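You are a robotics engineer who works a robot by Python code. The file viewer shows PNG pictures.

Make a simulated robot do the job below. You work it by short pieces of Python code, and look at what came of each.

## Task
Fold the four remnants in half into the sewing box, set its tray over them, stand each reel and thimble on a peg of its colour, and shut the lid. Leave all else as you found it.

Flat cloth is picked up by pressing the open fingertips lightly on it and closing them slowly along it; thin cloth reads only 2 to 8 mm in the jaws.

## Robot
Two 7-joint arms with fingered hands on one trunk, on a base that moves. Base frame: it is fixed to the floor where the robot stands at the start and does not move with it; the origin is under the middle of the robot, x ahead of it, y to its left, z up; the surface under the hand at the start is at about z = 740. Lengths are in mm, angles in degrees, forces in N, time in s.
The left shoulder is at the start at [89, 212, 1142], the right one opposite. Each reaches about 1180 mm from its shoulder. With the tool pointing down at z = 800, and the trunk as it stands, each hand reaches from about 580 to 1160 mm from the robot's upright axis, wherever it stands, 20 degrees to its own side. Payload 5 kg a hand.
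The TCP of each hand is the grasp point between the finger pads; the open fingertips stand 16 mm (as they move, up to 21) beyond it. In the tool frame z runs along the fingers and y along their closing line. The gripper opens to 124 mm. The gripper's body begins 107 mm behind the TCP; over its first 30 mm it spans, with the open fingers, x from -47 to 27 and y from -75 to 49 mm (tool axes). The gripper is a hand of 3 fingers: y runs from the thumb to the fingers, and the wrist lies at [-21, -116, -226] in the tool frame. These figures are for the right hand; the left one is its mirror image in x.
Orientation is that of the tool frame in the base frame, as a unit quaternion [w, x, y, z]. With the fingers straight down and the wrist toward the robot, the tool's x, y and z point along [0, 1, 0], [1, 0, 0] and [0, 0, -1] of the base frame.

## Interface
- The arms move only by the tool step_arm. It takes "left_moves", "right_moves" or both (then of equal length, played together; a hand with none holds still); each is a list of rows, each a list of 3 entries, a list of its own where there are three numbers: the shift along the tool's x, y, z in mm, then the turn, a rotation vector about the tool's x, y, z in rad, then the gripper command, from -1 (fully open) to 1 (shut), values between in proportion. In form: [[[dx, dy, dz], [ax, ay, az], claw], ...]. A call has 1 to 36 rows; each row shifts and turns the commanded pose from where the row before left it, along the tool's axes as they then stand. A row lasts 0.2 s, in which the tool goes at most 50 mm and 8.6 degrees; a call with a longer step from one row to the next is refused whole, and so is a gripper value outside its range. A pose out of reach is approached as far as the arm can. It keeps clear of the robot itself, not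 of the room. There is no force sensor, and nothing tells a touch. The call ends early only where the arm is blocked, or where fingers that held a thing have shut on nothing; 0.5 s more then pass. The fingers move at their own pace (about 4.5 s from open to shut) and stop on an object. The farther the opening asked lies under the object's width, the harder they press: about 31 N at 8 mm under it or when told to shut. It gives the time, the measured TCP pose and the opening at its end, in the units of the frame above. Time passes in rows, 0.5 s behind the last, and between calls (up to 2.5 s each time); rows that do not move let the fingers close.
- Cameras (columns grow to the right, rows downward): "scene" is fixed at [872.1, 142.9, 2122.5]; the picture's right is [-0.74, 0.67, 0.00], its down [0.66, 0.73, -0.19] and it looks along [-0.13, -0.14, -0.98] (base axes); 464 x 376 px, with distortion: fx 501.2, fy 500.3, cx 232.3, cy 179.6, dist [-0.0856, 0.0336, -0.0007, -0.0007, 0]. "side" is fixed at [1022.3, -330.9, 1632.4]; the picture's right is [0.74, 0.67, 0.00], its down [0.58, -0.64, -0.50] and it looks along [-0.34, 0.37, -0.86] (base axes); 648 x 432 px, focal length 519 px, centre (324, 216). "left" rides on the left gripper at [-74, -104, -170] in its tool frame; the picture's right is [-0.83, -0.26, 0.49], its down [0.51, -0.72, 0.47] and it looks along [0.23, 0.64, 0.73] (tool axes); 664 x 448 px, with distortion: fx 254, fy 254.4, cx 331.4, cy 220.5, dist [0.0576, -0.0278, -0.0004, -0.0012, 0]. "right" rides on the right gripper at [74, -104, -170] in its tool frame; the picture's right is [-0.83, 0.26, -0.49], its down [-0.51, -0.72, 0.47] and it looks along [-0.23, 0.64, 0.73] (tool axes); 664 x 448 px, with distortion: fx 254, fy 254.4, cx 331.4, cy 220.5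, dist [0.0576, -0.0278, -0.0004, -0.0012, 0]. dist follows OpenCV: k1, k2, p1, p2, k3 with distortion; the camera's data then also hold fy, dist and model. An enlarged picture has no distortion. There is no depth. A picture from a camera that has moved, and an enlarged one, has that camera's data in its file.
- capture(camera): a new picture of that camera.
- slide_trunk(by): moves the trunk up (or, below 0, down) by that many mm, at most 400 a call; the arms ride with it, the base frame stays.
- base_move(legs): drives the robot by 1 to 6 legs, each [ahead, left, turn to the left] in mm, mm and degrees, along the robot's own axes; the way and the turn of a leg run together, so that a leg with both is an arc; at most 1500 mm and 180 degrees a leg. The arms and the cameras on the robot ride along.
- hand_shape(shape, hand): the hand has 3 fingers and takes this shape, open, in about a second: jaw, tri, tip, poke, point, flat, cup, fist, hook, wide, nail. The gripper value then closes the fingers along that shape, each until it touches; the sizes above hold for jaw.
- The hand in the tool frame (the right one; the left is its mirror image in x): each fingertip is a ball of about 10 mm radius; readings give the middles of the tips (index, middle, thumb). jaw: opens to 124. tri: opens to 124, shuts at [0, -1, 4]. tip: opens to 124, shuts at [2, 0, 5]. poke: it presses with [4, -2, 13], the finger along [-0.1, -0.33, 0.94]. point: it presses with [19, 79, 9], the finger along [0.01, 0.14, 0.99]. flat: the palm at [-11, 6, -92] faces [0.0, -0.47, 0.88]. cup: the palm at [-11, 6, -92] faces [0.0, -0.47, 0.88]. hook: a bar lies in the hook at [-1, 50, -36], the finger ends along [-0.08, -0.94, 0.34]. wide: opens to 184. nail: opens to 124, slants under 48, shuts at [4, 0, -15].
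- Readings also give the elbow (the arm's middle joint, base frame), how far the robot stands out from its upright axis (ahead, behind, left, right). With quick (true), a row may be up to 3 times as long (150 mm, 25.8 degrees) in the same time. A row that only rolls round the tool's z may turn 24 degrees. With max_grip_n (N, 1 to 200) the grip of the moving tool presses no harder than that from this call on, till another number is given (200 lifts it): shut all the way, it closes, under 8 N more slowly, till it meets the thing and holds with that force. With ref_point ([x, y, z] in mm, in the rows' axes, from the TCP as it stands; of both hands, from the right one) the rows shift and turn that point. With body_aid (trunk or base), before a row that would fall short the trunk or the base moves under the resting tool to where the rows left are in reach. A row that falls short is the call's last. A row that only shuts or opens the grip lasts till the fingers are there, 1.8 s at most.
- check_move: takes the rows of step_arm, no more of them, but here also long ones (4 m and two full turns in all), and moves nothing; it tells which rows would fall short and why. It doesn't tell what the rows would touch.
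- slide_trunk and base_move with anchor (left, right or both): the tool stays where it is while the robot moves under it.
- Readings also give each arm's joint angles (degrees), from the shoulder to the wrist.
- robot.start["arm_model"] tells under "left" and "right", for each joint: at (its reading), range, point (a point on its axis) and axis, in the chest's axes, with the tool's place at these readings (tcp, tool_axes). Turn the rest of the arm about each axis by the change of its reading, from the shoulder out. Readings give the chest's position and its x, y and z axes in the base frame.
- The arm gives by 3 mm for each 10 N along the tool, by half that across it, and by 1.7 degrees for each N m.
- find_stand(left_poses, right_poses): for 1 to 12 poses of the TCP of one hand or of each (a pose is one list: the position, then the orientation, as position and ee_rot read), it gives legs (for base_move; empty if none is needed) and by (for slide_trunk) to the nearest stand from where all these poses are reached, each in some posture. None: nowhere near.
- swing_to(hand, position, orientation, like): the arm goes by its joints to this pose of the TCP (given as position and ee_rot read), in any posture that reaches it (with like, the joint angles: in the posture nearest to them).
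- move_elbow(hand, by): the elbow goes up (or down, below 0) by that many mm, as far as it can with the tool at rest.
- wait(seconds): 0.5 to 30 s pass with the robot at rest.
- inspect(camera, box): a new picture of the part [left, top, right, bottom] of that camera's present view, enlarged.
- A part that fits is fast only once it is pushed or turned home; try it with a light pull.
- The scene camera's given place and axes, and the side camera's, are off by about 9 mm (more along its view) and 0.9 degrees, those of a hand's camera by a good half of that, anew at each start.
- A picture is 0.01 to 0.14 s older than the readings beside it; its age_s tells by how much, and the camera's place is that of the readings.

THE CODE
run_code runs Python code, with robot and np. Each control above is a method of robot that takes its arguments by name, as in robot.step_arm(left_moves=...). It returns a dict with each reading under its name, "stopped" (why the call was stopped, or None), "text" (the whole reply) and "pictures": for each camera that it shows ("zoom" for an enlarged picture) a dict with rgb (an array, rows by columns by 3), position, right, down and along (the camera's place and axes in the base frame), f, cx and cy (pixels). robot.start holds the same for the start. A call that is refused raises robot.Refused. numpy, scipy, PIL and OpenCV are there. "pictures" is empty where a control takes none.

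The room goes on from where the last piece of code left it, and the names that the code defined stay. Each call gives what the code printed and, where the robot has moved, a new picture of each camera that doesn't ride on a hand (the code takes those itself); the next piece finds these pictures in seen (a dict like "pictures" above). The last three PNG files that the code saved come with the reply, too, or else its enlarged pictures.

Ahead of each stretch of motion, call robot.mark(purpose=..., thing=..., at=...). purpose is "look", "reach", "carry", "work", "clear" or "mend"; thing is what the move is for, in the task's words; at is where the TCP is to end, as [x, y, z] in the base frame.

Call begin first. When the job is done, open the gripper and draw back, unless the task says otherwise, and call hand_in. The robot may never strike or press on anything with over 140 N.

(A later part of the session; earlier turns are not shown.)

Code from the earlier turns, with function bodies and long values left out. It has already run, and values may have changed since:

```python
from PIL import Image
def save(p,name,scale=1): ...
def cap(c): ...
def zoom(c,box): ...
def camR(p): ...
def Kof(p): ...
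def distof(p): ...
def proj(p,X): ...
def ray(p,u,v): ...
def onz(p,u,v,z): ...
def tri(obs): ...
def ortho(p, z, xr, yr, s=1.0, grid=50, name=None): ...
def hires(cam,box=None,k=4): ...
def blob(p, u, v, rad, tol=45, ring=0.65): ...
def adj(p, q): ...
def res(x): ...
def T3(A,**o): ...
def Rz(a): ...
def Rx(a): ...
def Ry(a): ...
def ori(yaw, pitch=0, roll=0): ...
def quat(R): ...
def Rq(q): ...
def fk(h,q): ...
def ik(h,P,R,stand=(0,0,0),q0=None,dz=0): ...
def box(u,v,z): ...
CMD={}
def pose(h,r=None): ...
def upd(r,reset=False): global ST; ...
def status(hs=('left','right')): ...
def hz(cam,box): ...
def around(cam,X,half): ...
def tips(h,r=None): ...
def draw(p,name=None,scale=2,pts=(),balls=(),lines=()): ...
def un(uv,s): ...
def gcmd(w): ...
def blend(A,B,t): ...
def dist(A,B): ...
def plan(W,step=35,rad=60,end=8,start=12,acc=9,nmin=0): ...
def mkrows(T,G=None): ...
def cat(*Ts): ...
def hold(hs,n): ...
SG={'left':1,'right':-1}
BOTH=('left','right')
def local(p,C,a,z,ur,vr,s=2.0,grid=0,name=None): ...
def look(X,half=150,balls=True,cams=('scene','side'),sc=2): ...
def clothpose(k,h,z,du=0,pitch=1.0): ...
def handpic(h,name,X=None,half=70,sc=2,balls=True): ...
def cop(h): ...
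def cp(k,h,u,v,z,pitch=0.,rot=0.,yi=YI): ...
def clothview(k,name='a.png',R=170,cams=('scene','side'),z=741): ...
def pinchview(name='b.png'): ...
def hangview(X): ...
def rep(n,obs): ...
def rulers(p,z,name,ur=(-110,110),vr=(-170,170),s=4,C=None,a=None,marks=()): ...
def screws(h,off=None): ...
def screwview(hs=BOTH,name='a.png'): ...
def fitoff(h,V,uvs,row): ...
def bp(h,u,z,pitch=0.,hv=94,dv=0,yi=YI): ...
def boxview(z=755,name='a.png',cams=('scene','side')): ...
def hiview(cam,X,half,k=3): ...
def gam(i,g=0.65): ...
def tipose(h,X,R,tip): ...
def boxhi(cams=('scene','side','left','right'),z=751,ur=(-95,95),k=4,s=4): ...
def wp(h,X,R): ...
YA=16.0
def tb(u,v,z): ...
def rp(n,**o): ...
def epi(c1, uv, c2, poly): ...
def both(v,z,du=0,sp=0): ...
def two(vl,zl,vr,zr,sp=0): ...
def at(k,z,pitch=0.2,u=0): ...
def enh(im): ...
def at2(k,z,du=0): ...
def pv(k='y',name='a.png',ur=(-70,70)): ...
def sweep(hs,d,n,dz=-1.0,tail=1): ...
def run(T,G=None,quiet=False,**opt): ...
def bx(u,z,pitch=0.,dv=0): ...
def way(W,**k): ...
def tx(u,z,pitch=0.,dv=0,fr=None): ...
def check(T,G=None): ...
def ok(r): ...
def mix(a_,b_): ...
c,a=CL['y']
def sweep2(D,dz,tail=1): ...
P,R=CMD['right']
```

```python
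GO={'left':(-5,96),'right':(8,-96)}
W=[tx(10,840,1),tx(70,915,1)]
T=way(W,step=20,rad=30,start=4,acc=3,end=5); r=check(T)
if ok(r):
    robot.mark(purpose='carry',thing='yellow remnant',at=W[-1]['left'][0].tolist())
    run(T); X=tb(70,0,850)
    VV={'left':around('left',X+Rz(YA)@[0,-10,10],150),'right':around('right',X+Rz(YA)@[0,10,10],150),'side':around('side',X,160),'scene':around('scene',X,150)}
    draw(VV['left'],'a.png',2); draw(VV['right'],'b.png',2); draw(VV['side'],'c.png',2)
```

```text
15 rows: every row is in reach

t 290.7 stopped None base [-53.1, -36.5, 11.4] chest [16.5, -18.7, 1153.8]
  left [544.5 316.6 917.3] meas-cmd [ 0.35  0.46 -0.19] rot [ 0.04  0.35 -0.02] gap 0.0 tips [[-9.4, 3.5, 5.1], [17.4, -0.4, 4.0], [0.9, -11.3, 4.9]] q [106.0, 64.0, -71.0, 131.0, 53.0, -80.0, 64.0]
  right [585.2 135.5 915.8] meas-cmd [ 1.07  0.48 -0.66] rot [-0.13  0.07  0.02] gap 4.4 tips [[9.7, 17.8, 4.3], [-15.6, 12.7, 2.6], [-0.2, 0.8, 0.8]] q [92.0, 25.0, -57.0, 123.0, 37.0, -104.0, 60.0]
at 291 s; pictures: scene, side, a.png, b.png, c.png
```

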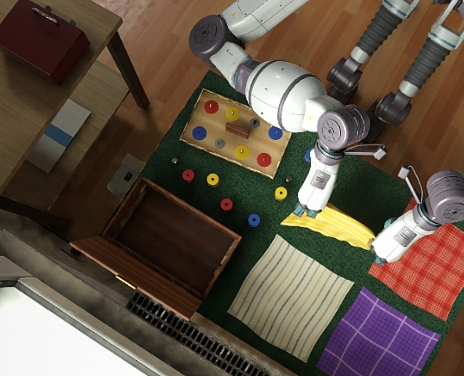

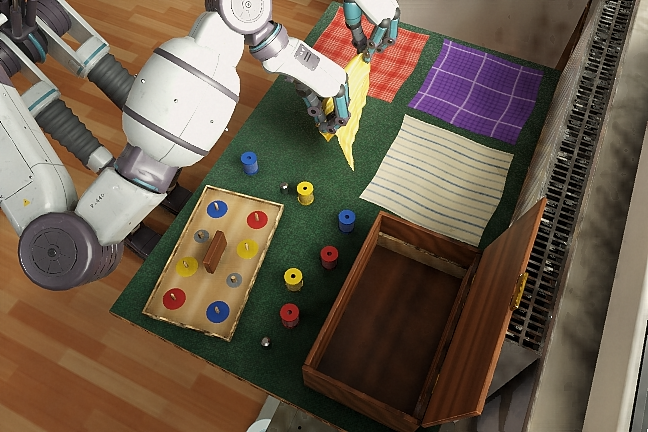

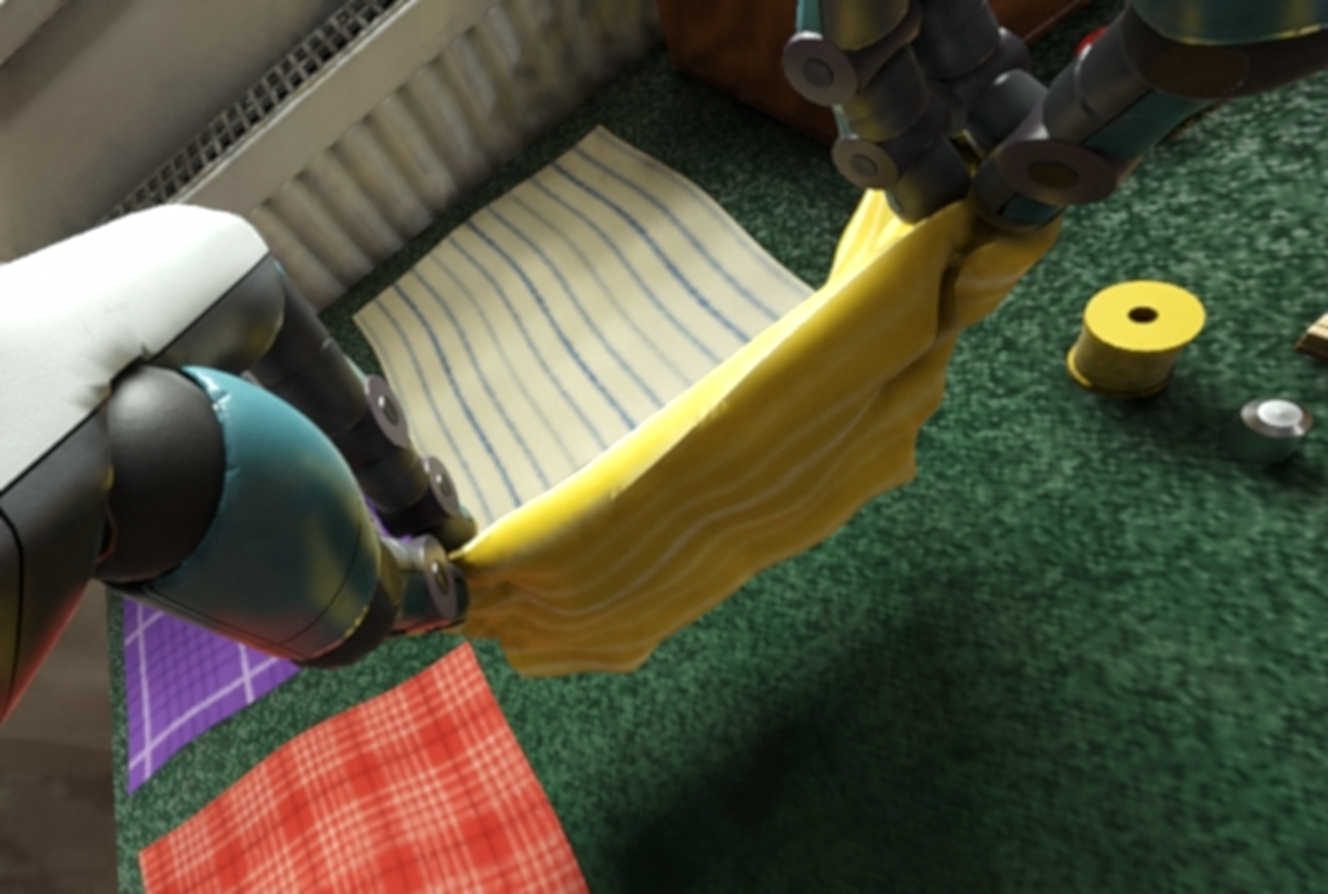

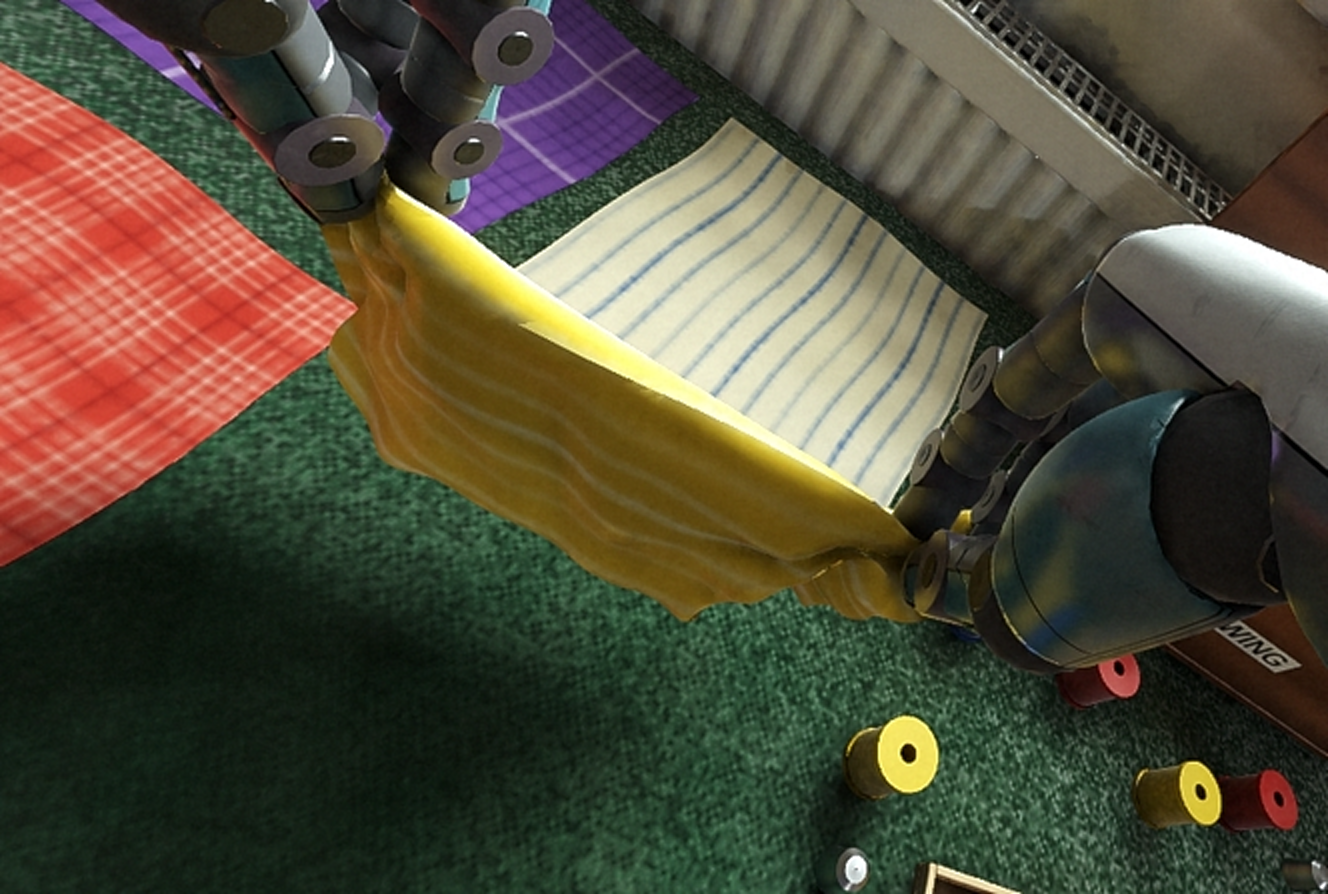

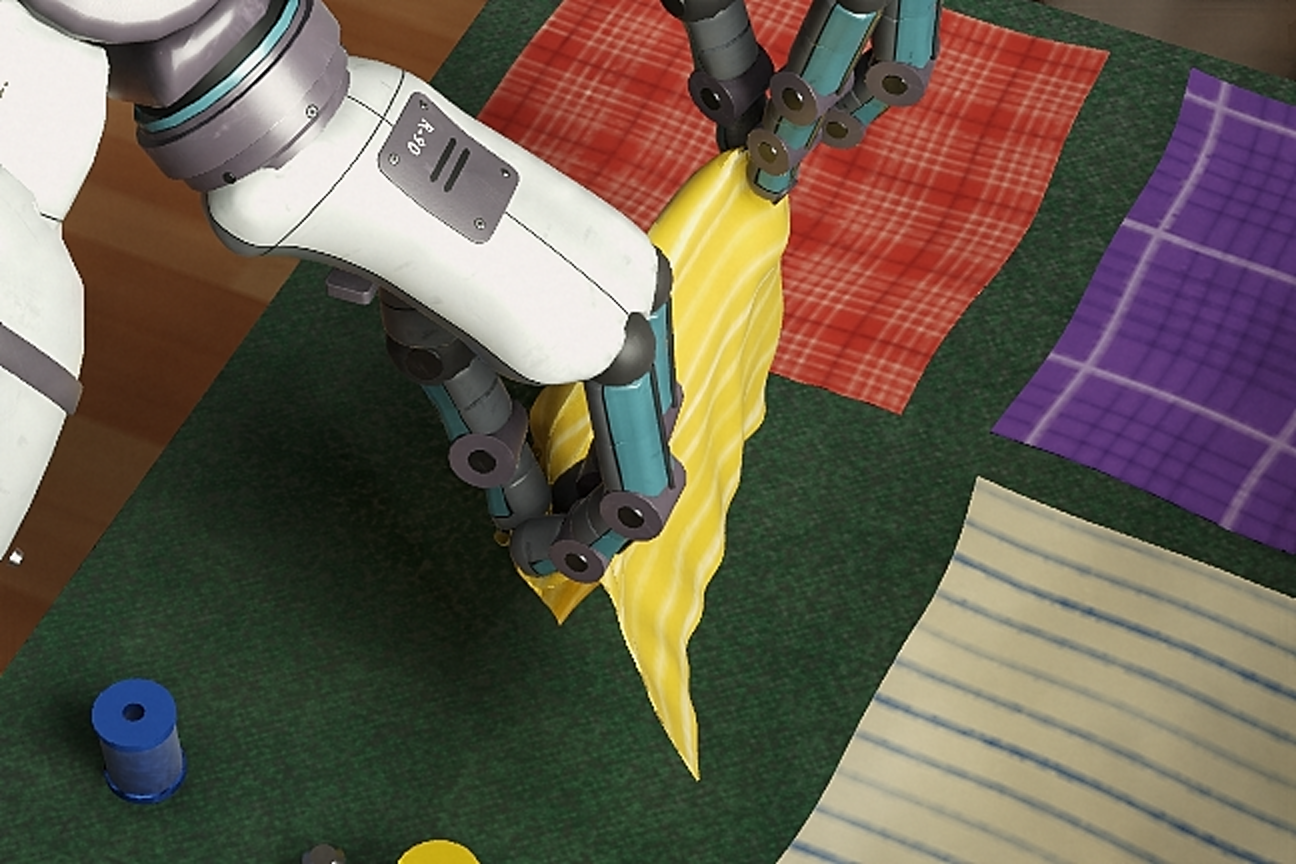

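```python
rp('A',left=un((913,480),2),right=un((686,621),2))
rp('B',left=un((637,672),2),right=un((382,462),2))
rp('C',left=un((522,675),2),right=un((330,350),2))
draw(VV['scene'],'a.png',2.4)
for h,f in (('left','b.png'),('right','c.png')):
    p=around(h,tb(70,-SG[h]*70,860),70); im=draw(p,None,2); Image.fromarray(np.clip((im/255.)**0.7*255,0,255).astype(np.uint8)).save(f)
```

```text
A [ 41.7  -45.07 836.69] [2.39 2.39]
B [ 40.5   67.86 817.83] [1.77 1.77]
C [ 62.34 108.11 818.74] [2.37 2.37]
at 291 s; pictures: a.png, b.png, c.png
```

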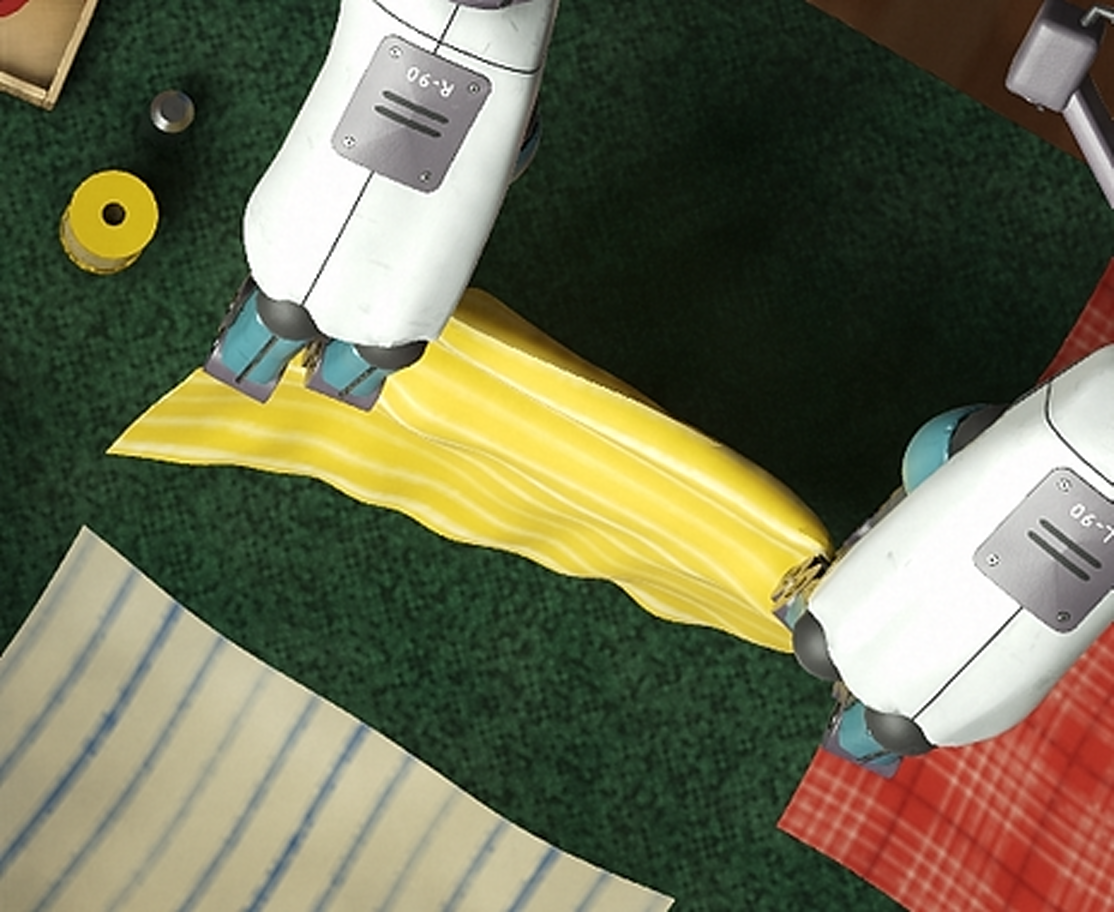

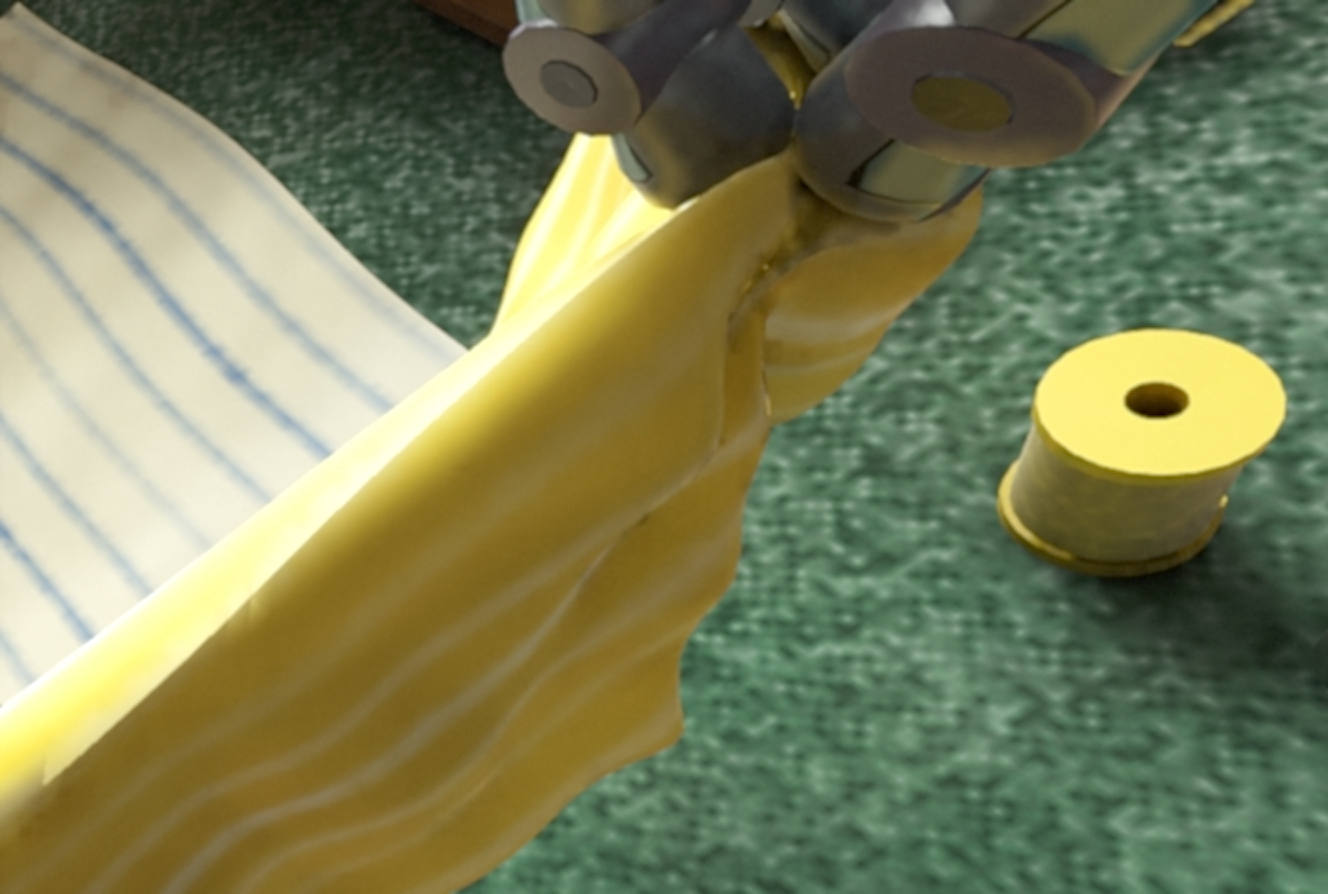

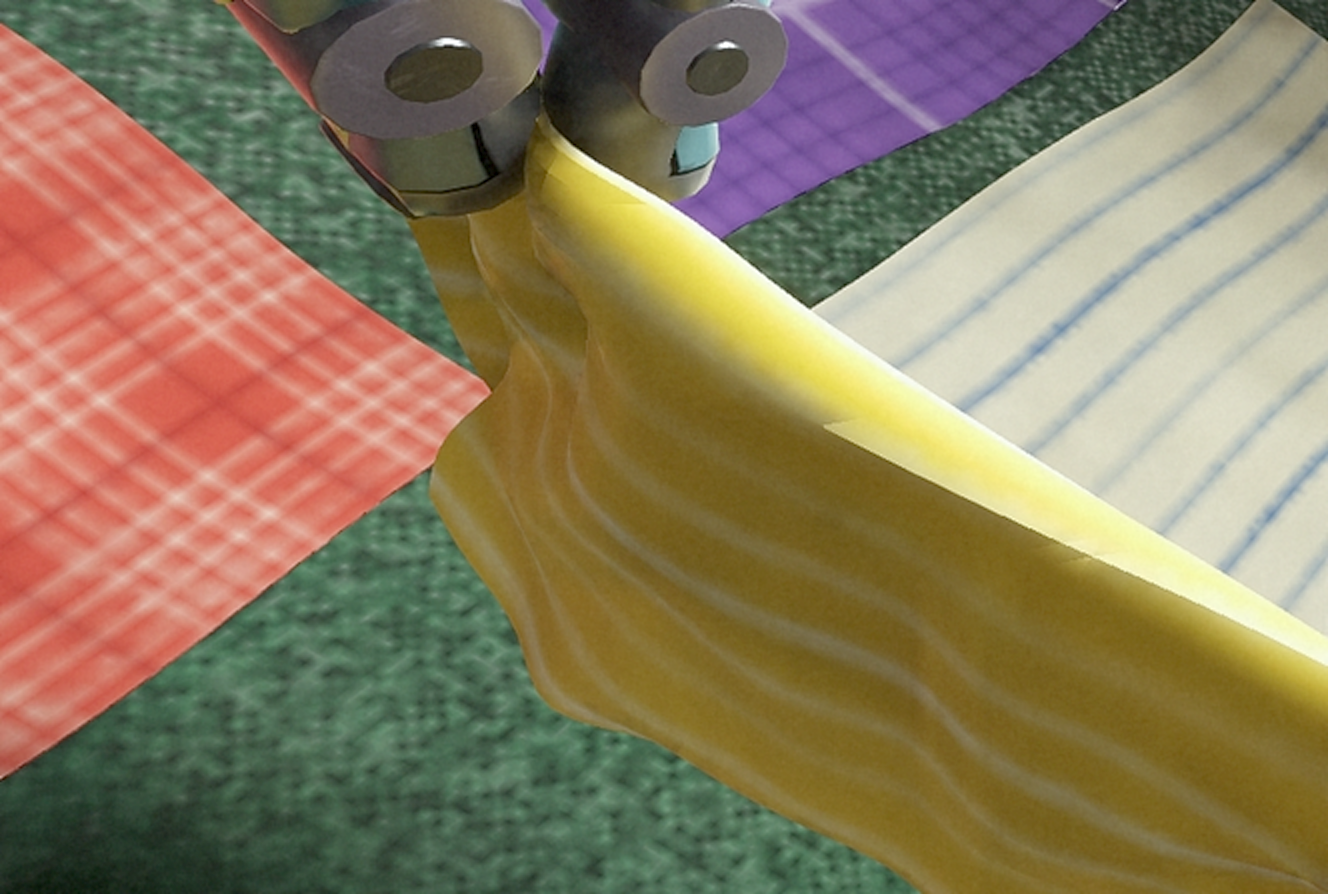

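```python
rp('far right',side=un((697,779),2),scene=un((106,453),2.4))
GO={'left':(-5,97.5),'right':(8,-97.5)}
W=[bx(-215,955,0,dv=150),bx(-95,995,-4),bx(-62,985,-6),bx(-66,890,-12)]
T=way(W,step=30,rad=[70,25,20],start=6,acc=5,end=4); r=check(T)
if ok(r):
    robot.mark(purpose='carry',thing='yellow remnant',at=bx(43,774,19)['left'][0].tolist())
    run(T); hangview(box(-40,0,820))
```

```text
far right [ 148.65 -127.55  839.7 ] [0.77 0.77]
24 rows: every row is in reach

t 296.7 stopped None base [-53.1, -36.5, 11.4] chest [16.7, -19.0, 1152.7]
  left [818.8  35.  890.8] meas-cmd [-0.43 -2.51 -0.56] rot [-0.11 -0.03 -0.32] gap 0.0 tips [[-9.4, 3.5, 5.1], [16.2, -0.3, 2.0], [1.3, -11.3, 5.6]] q [114.0, 12.0, -76.0, 75.0, 57.0, -86.0, 59.0]
  right [ 865.5 -145.4  891.3] meas-cmd [ 2.37  0.38 -1.96] rot [0.03 0.02 0.12] gap 4.4 tips [[9.7, 17.8, 4.3], [-15.6, 12.7, 2.6], [-0.2, 0.8, 0.8]] q [96.0, 41.0, -46.0, 83.0, 58.0, -87.0, 17.0]
at 298 s; pictures: scene, side, a.png, b.png, c.png
```

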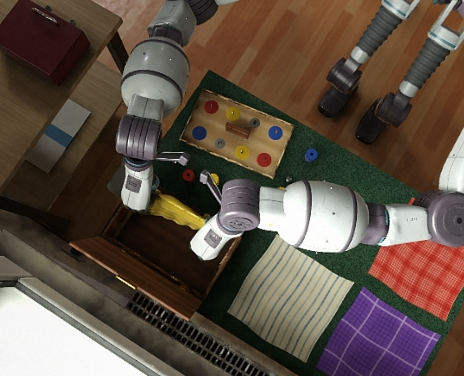

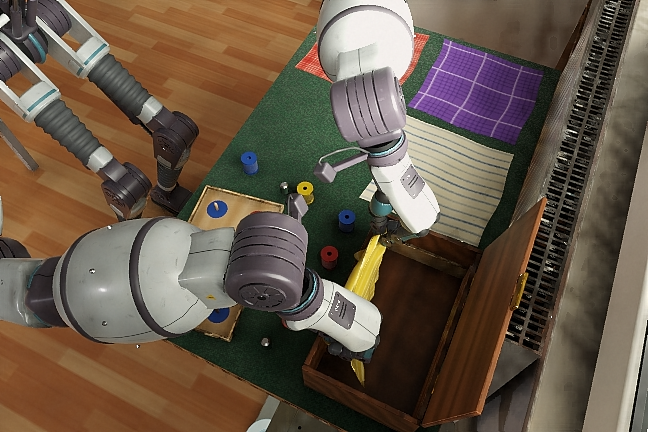

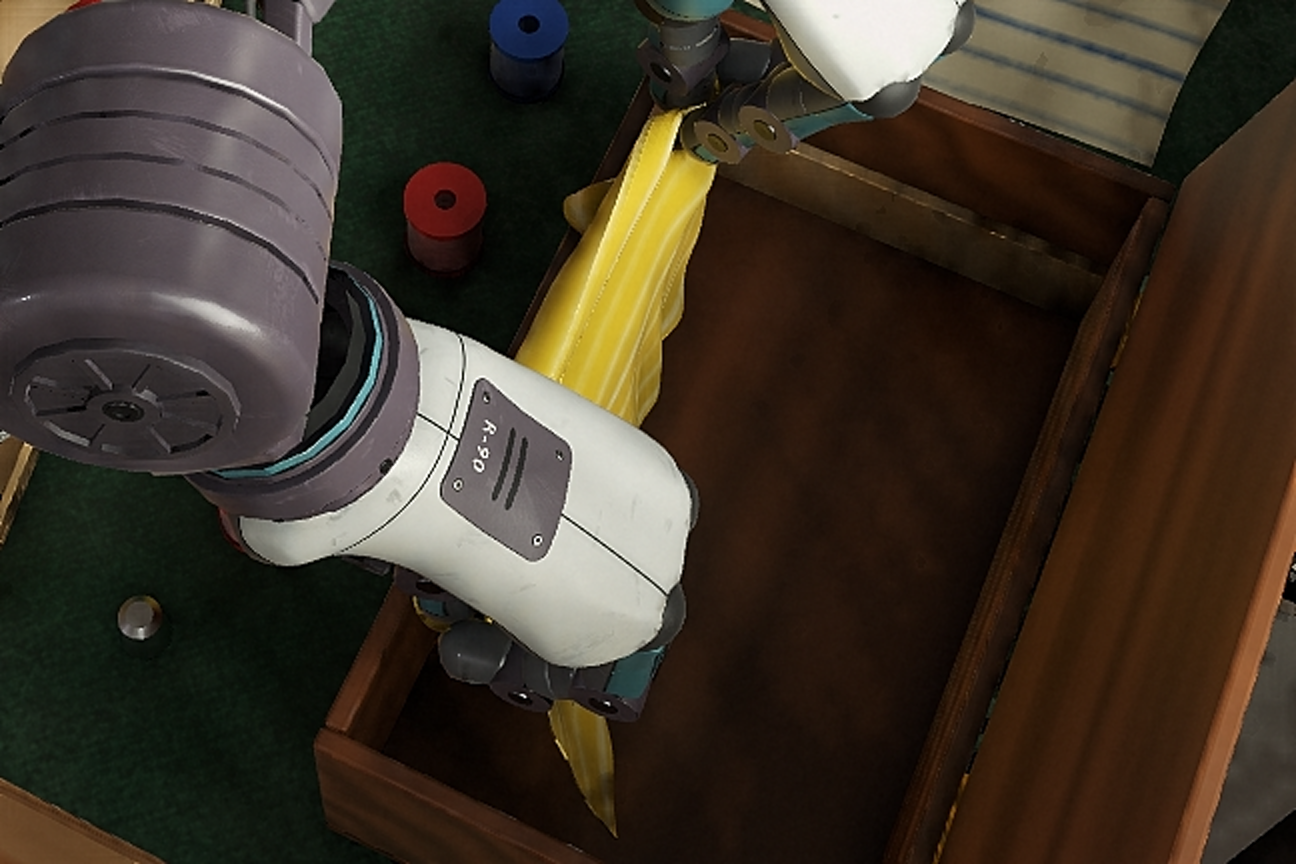

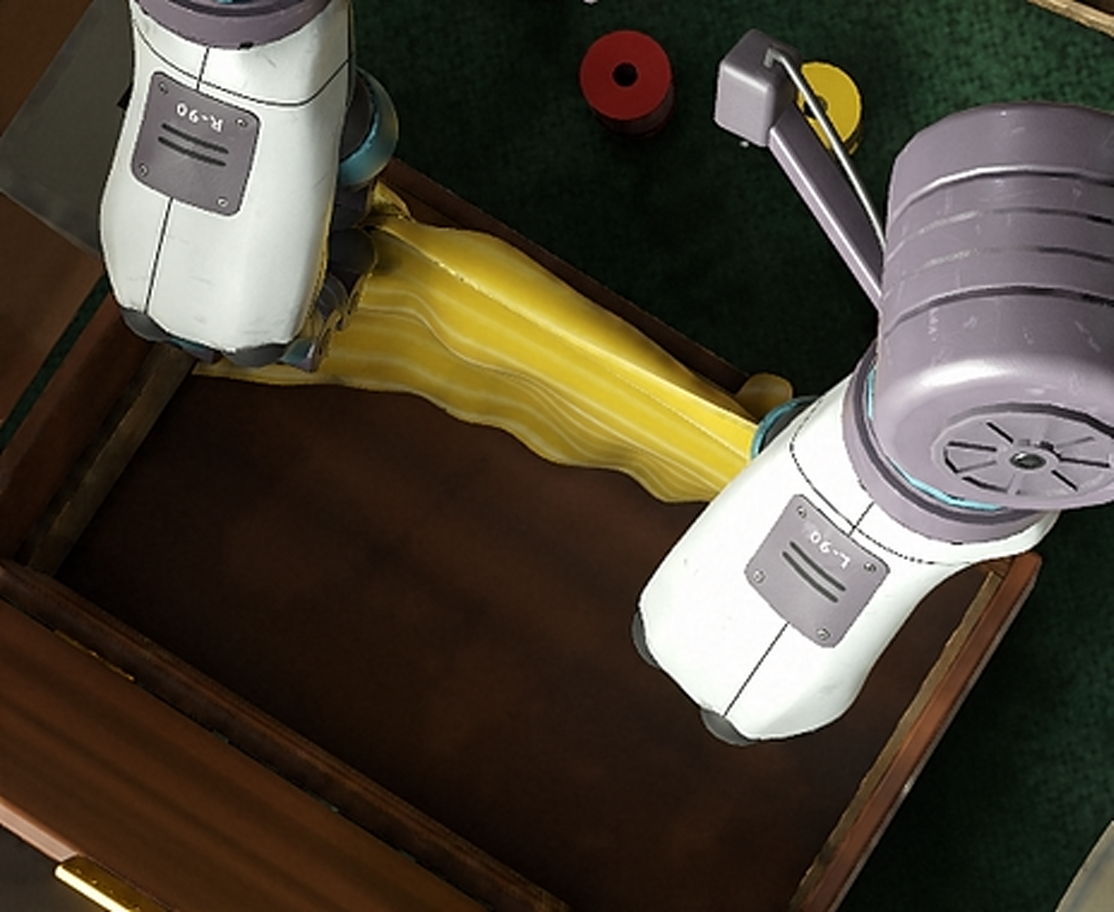

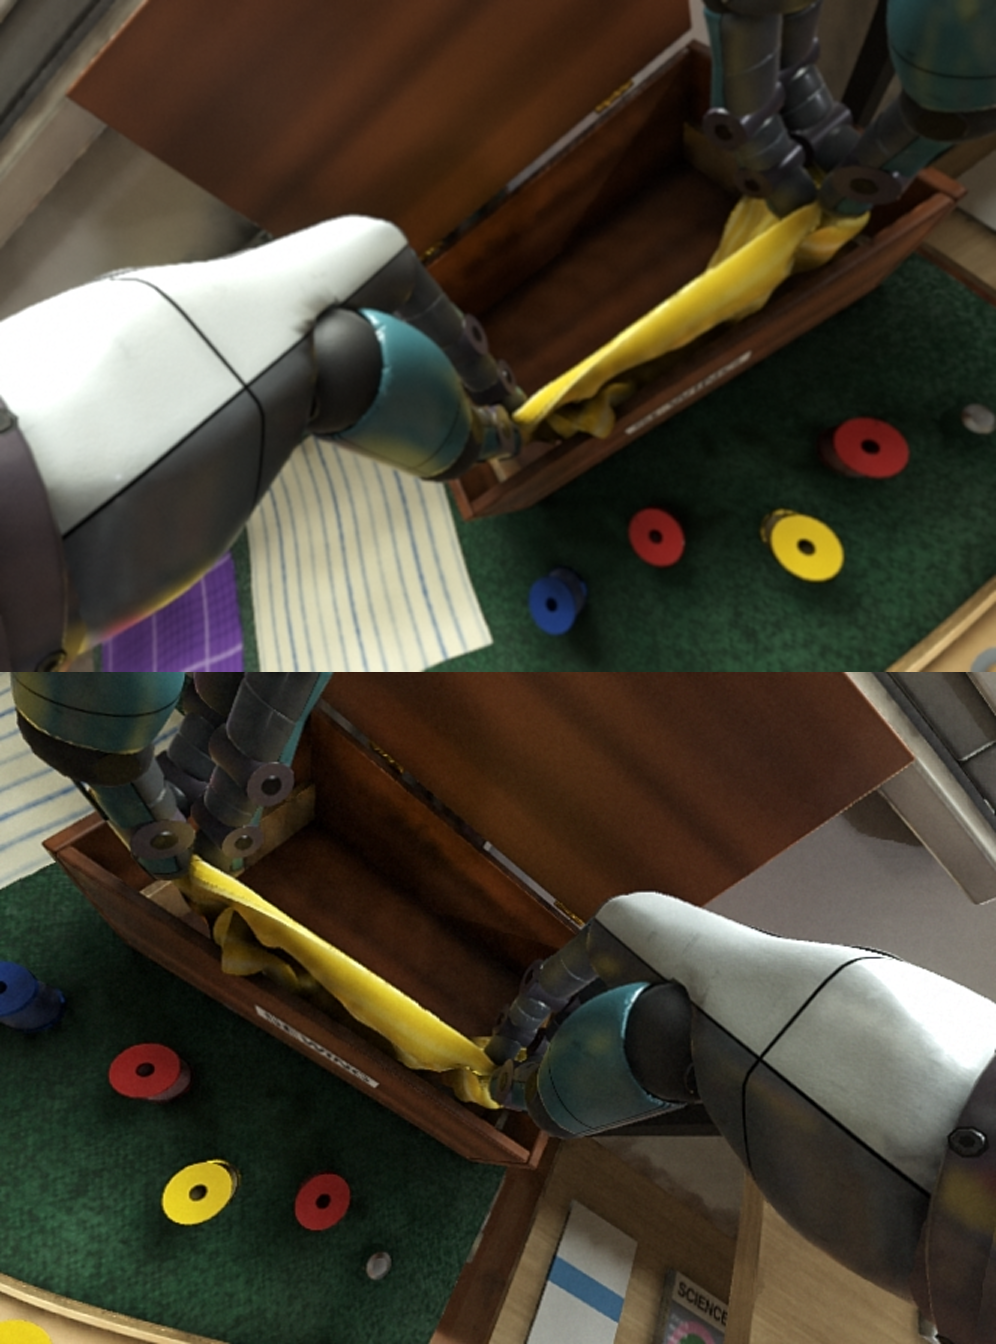

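```python
W=[bx(-85,975,-10),bx(-165,965,-8),bx(-150,900,-8),bx(-95,880,-10),bx(-58,876,-12)]
T=way(W,step=24,rad=[35,30,25,15],start=6,acc=5,end=4); r=check(T)
if ok(r):
    robot.mark(purpose='mend',thing='yellow remnant: draw it over the rim',at=W[-1]['left'][0].tolist())
    run(T); hangview(box(-80,0,830))
```

```text
18 rows: every row is in reach

t 304.4 stopped None base [-53.1, -36.5, 11.4] chest [16.8, -19.1, 1152.6]
  left [825.5  37.7 876.3] meas-cmd [-1.38 -2.13 -1.06] rot [-0.12  0.14 -0.23] gap 0.0 tips [[-9.4, 3.5, 5.1], [17.7, 0.2, 4.4], [1.3, -11.3, 5.6]] q [114.0, 12.0, -77.0, 74.0, 56.0, -85.0, 58.0]
  right [ 873.  -143.3  877.2] meas-cmd [ 2.21  0.16 -2.06] rot [ 0.23  0.13 -0.16] gap 4.4 tips [[9.7, 17.8, 4.3], [-15.6, 12.7, 2.6], [0.3, 1.9, 1.2]] q [96.0, 40.0, -46.0, 81.0, 57.0, -86.0, 16.0]
at 305 s; pictures: scene, side, a.png, b.png, c.png
```

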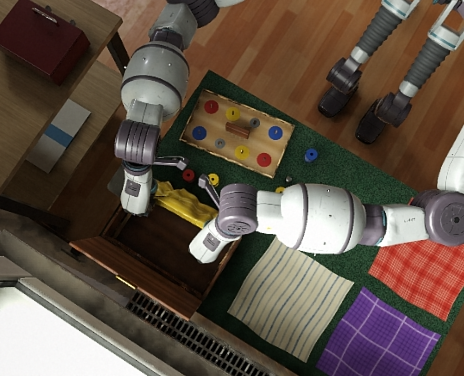

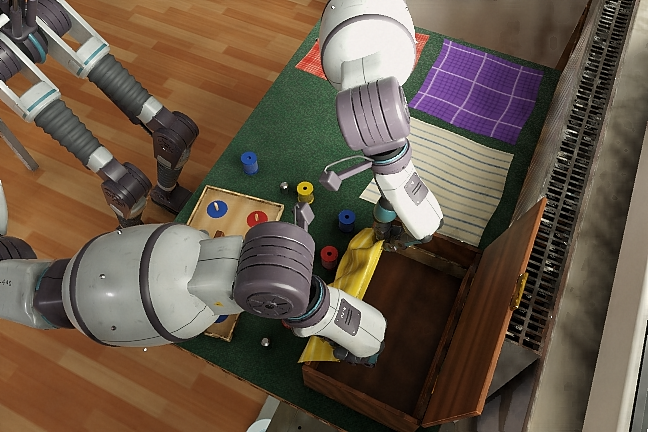

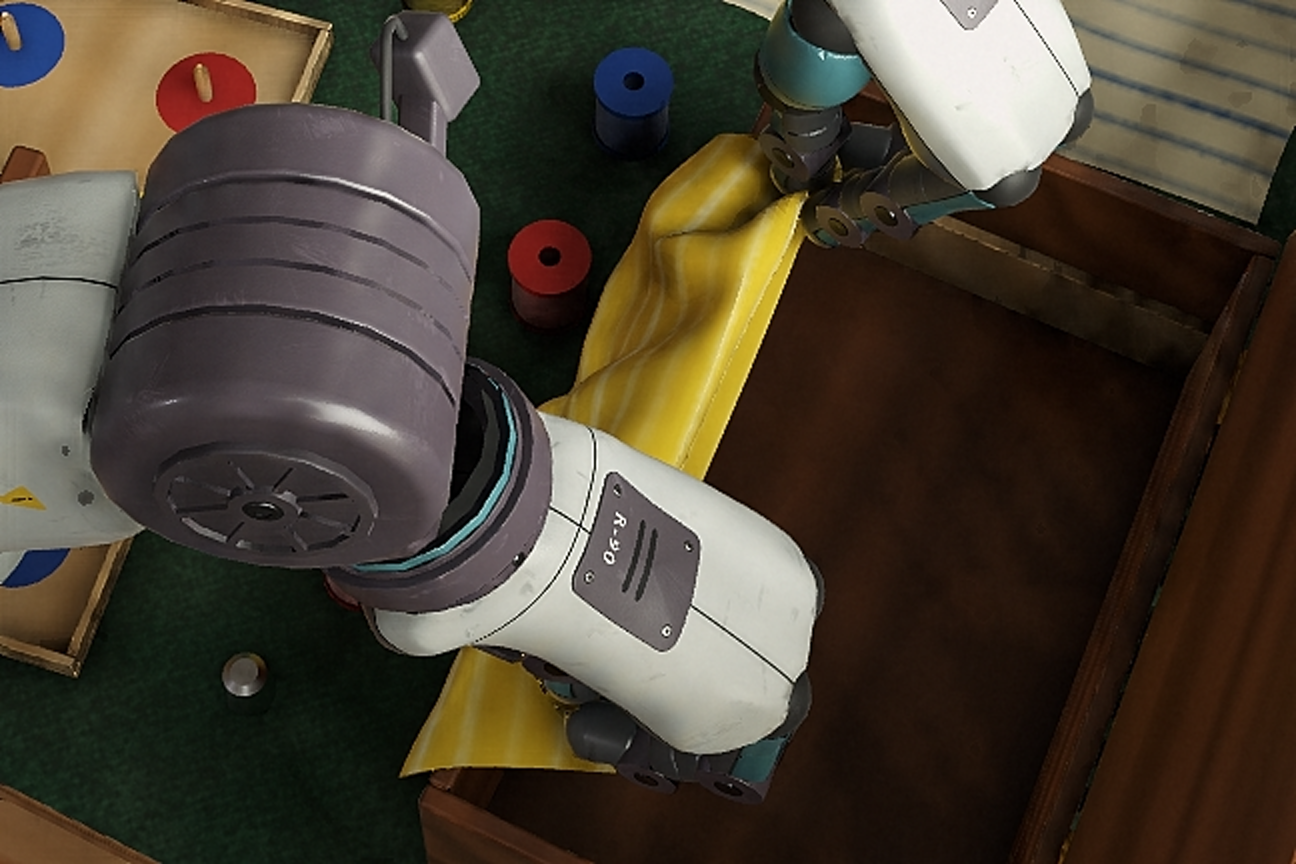

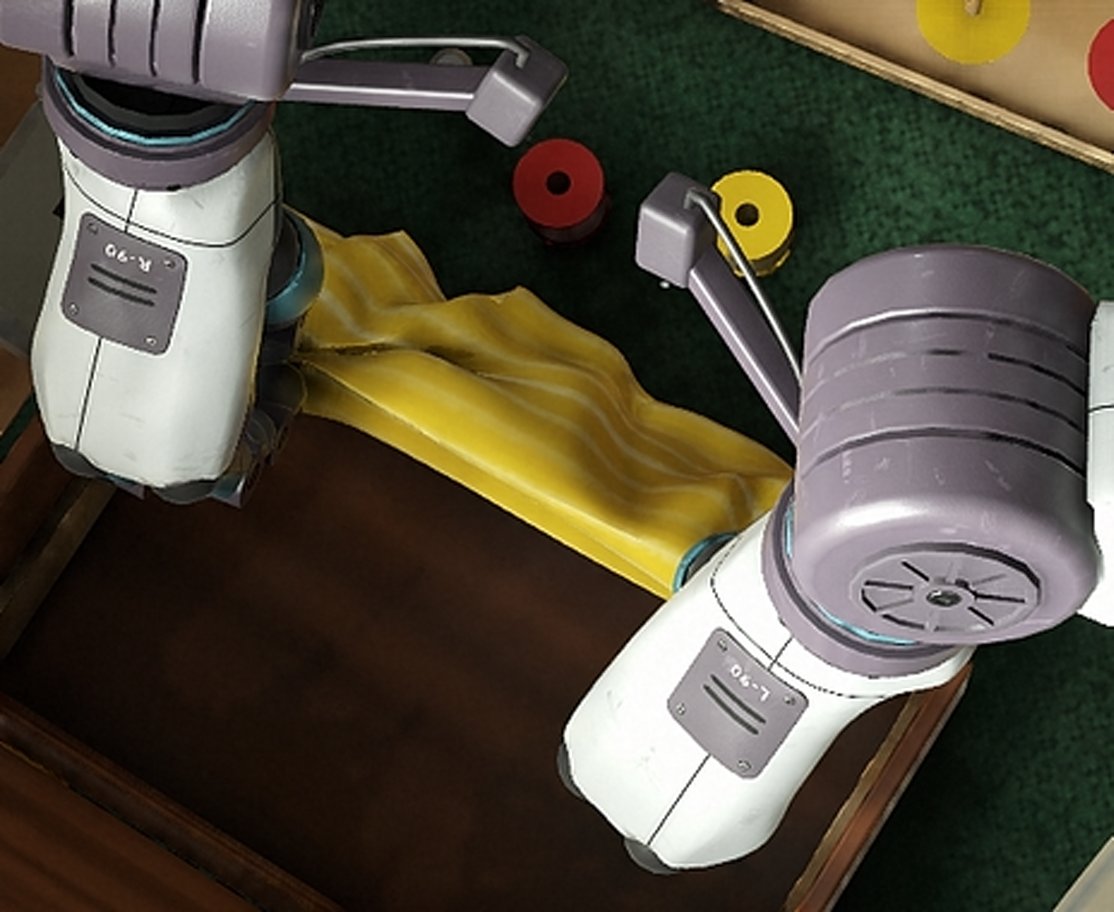

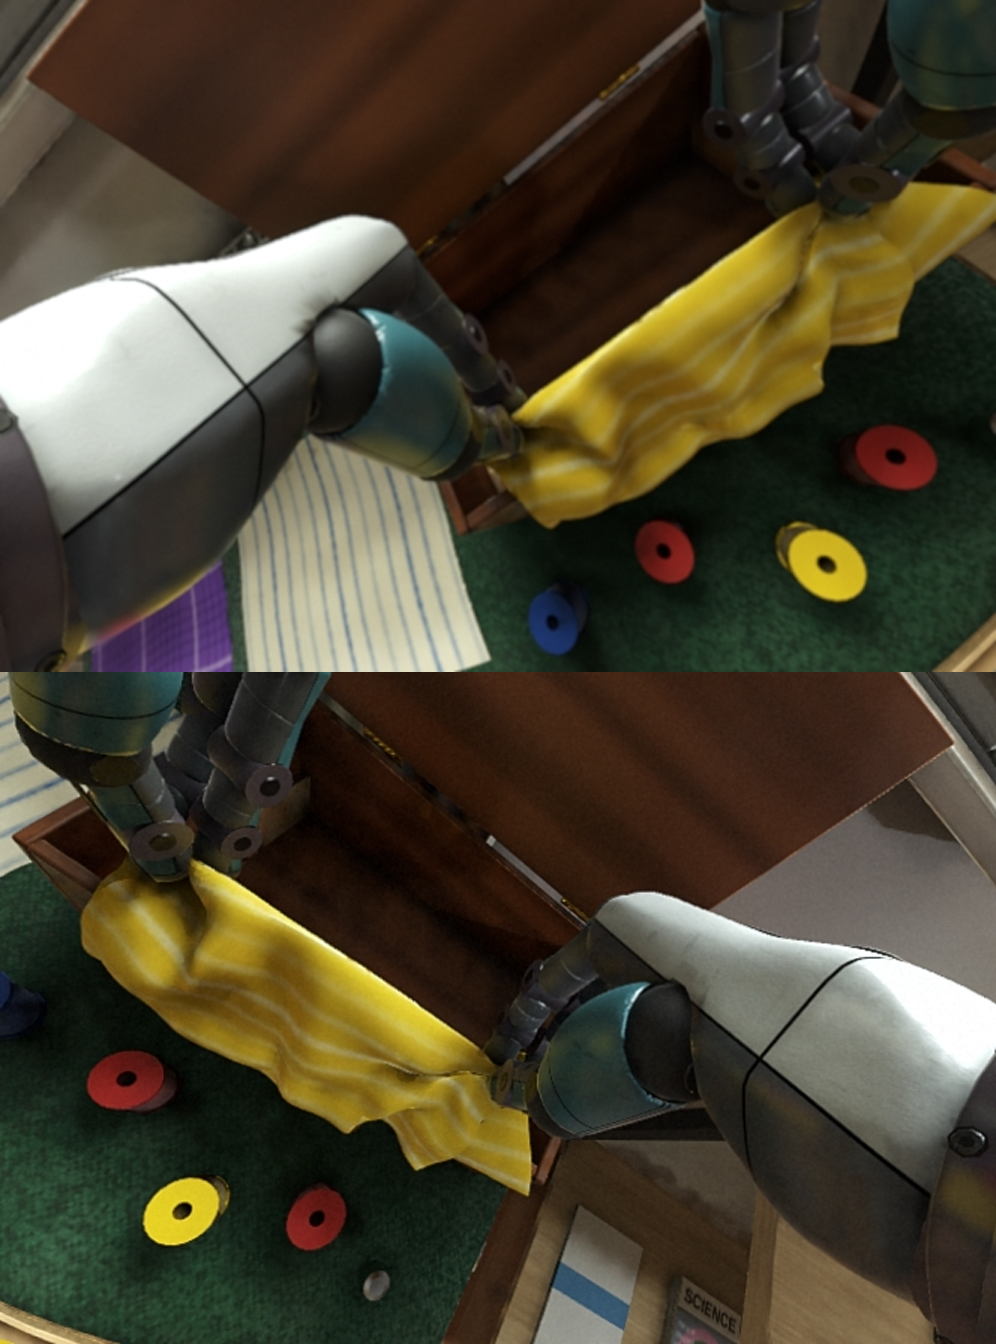

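```python
GO={'left':(-5,96),'right':(8,-96)}
W=[bx(-85,905,-8),bx(-185,945,-3,dv=60),tx(115,925,0,dv=-6),tx(100,850,0,dv=-6),tx(-5,769,0,dv=-6)]
T=way(W,step=28,rad=[25,70,45,15],start=6,acc=5,end=4); r=check(T)
if ok(r):
    robot.mark(purpose='mend',thing='yellow remnant: lay it down to take it by the edge',at=W[-1]['left'][0].tolist())
    run(T,quiet=True)
    run(hold(BOTH,1),gcmd(18),quiet=True)
    W2={h:[(CMD[h][0]+[0,0,34],CMD[h][1]),cp('y',h,20,SG[h]*97-4,820,0.4)] for h in BOTH}
    T=plan(W2,step=16,start=7,acc=5,end=6,rad=15); r=check(T)
    if ok(r): run(T,[gcmd(18)]*2+[gcmd(50)])
    hangview(tb(60,0,760)); clothview('y',R=150)
```

```text
29 rows: every row is in reach

9 rows: every row is in reach

t 317.7 stopped None base [-53.1, -36.5, 11.4] chest [16.6, -18.9, 1153.8]
  left [530.1 309.5 818.8] meas-cmd [-0.34 -0.14 -1.2 ] rot [-0.23  0.38  0.14] gap 47.6 tips [[-8.1, 34.8, 5.0], [14.7, 33.1, 4.9], [0.4, -35.8, 4.2]] q [98.0, 65.0, -76.0, 131.0, 42.0, -74.0, 68.0]
  right [585.  131.3 819.7] meas-cmd [ 1.68  0.85 -0.3 ] rot [ 0.07  0.5  -0.08] gap 48.4 tips [[8.0, 34.5, 4.8], [-14.9, 35.0, 4.9], [0.1, -35.6, 3.6]] q [85.0, 28.0, -61.0, 122.0, 30.0, -97.0, 60.0]
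at 318 s; pictures: scene, side, b.png, c.png, a.png
```

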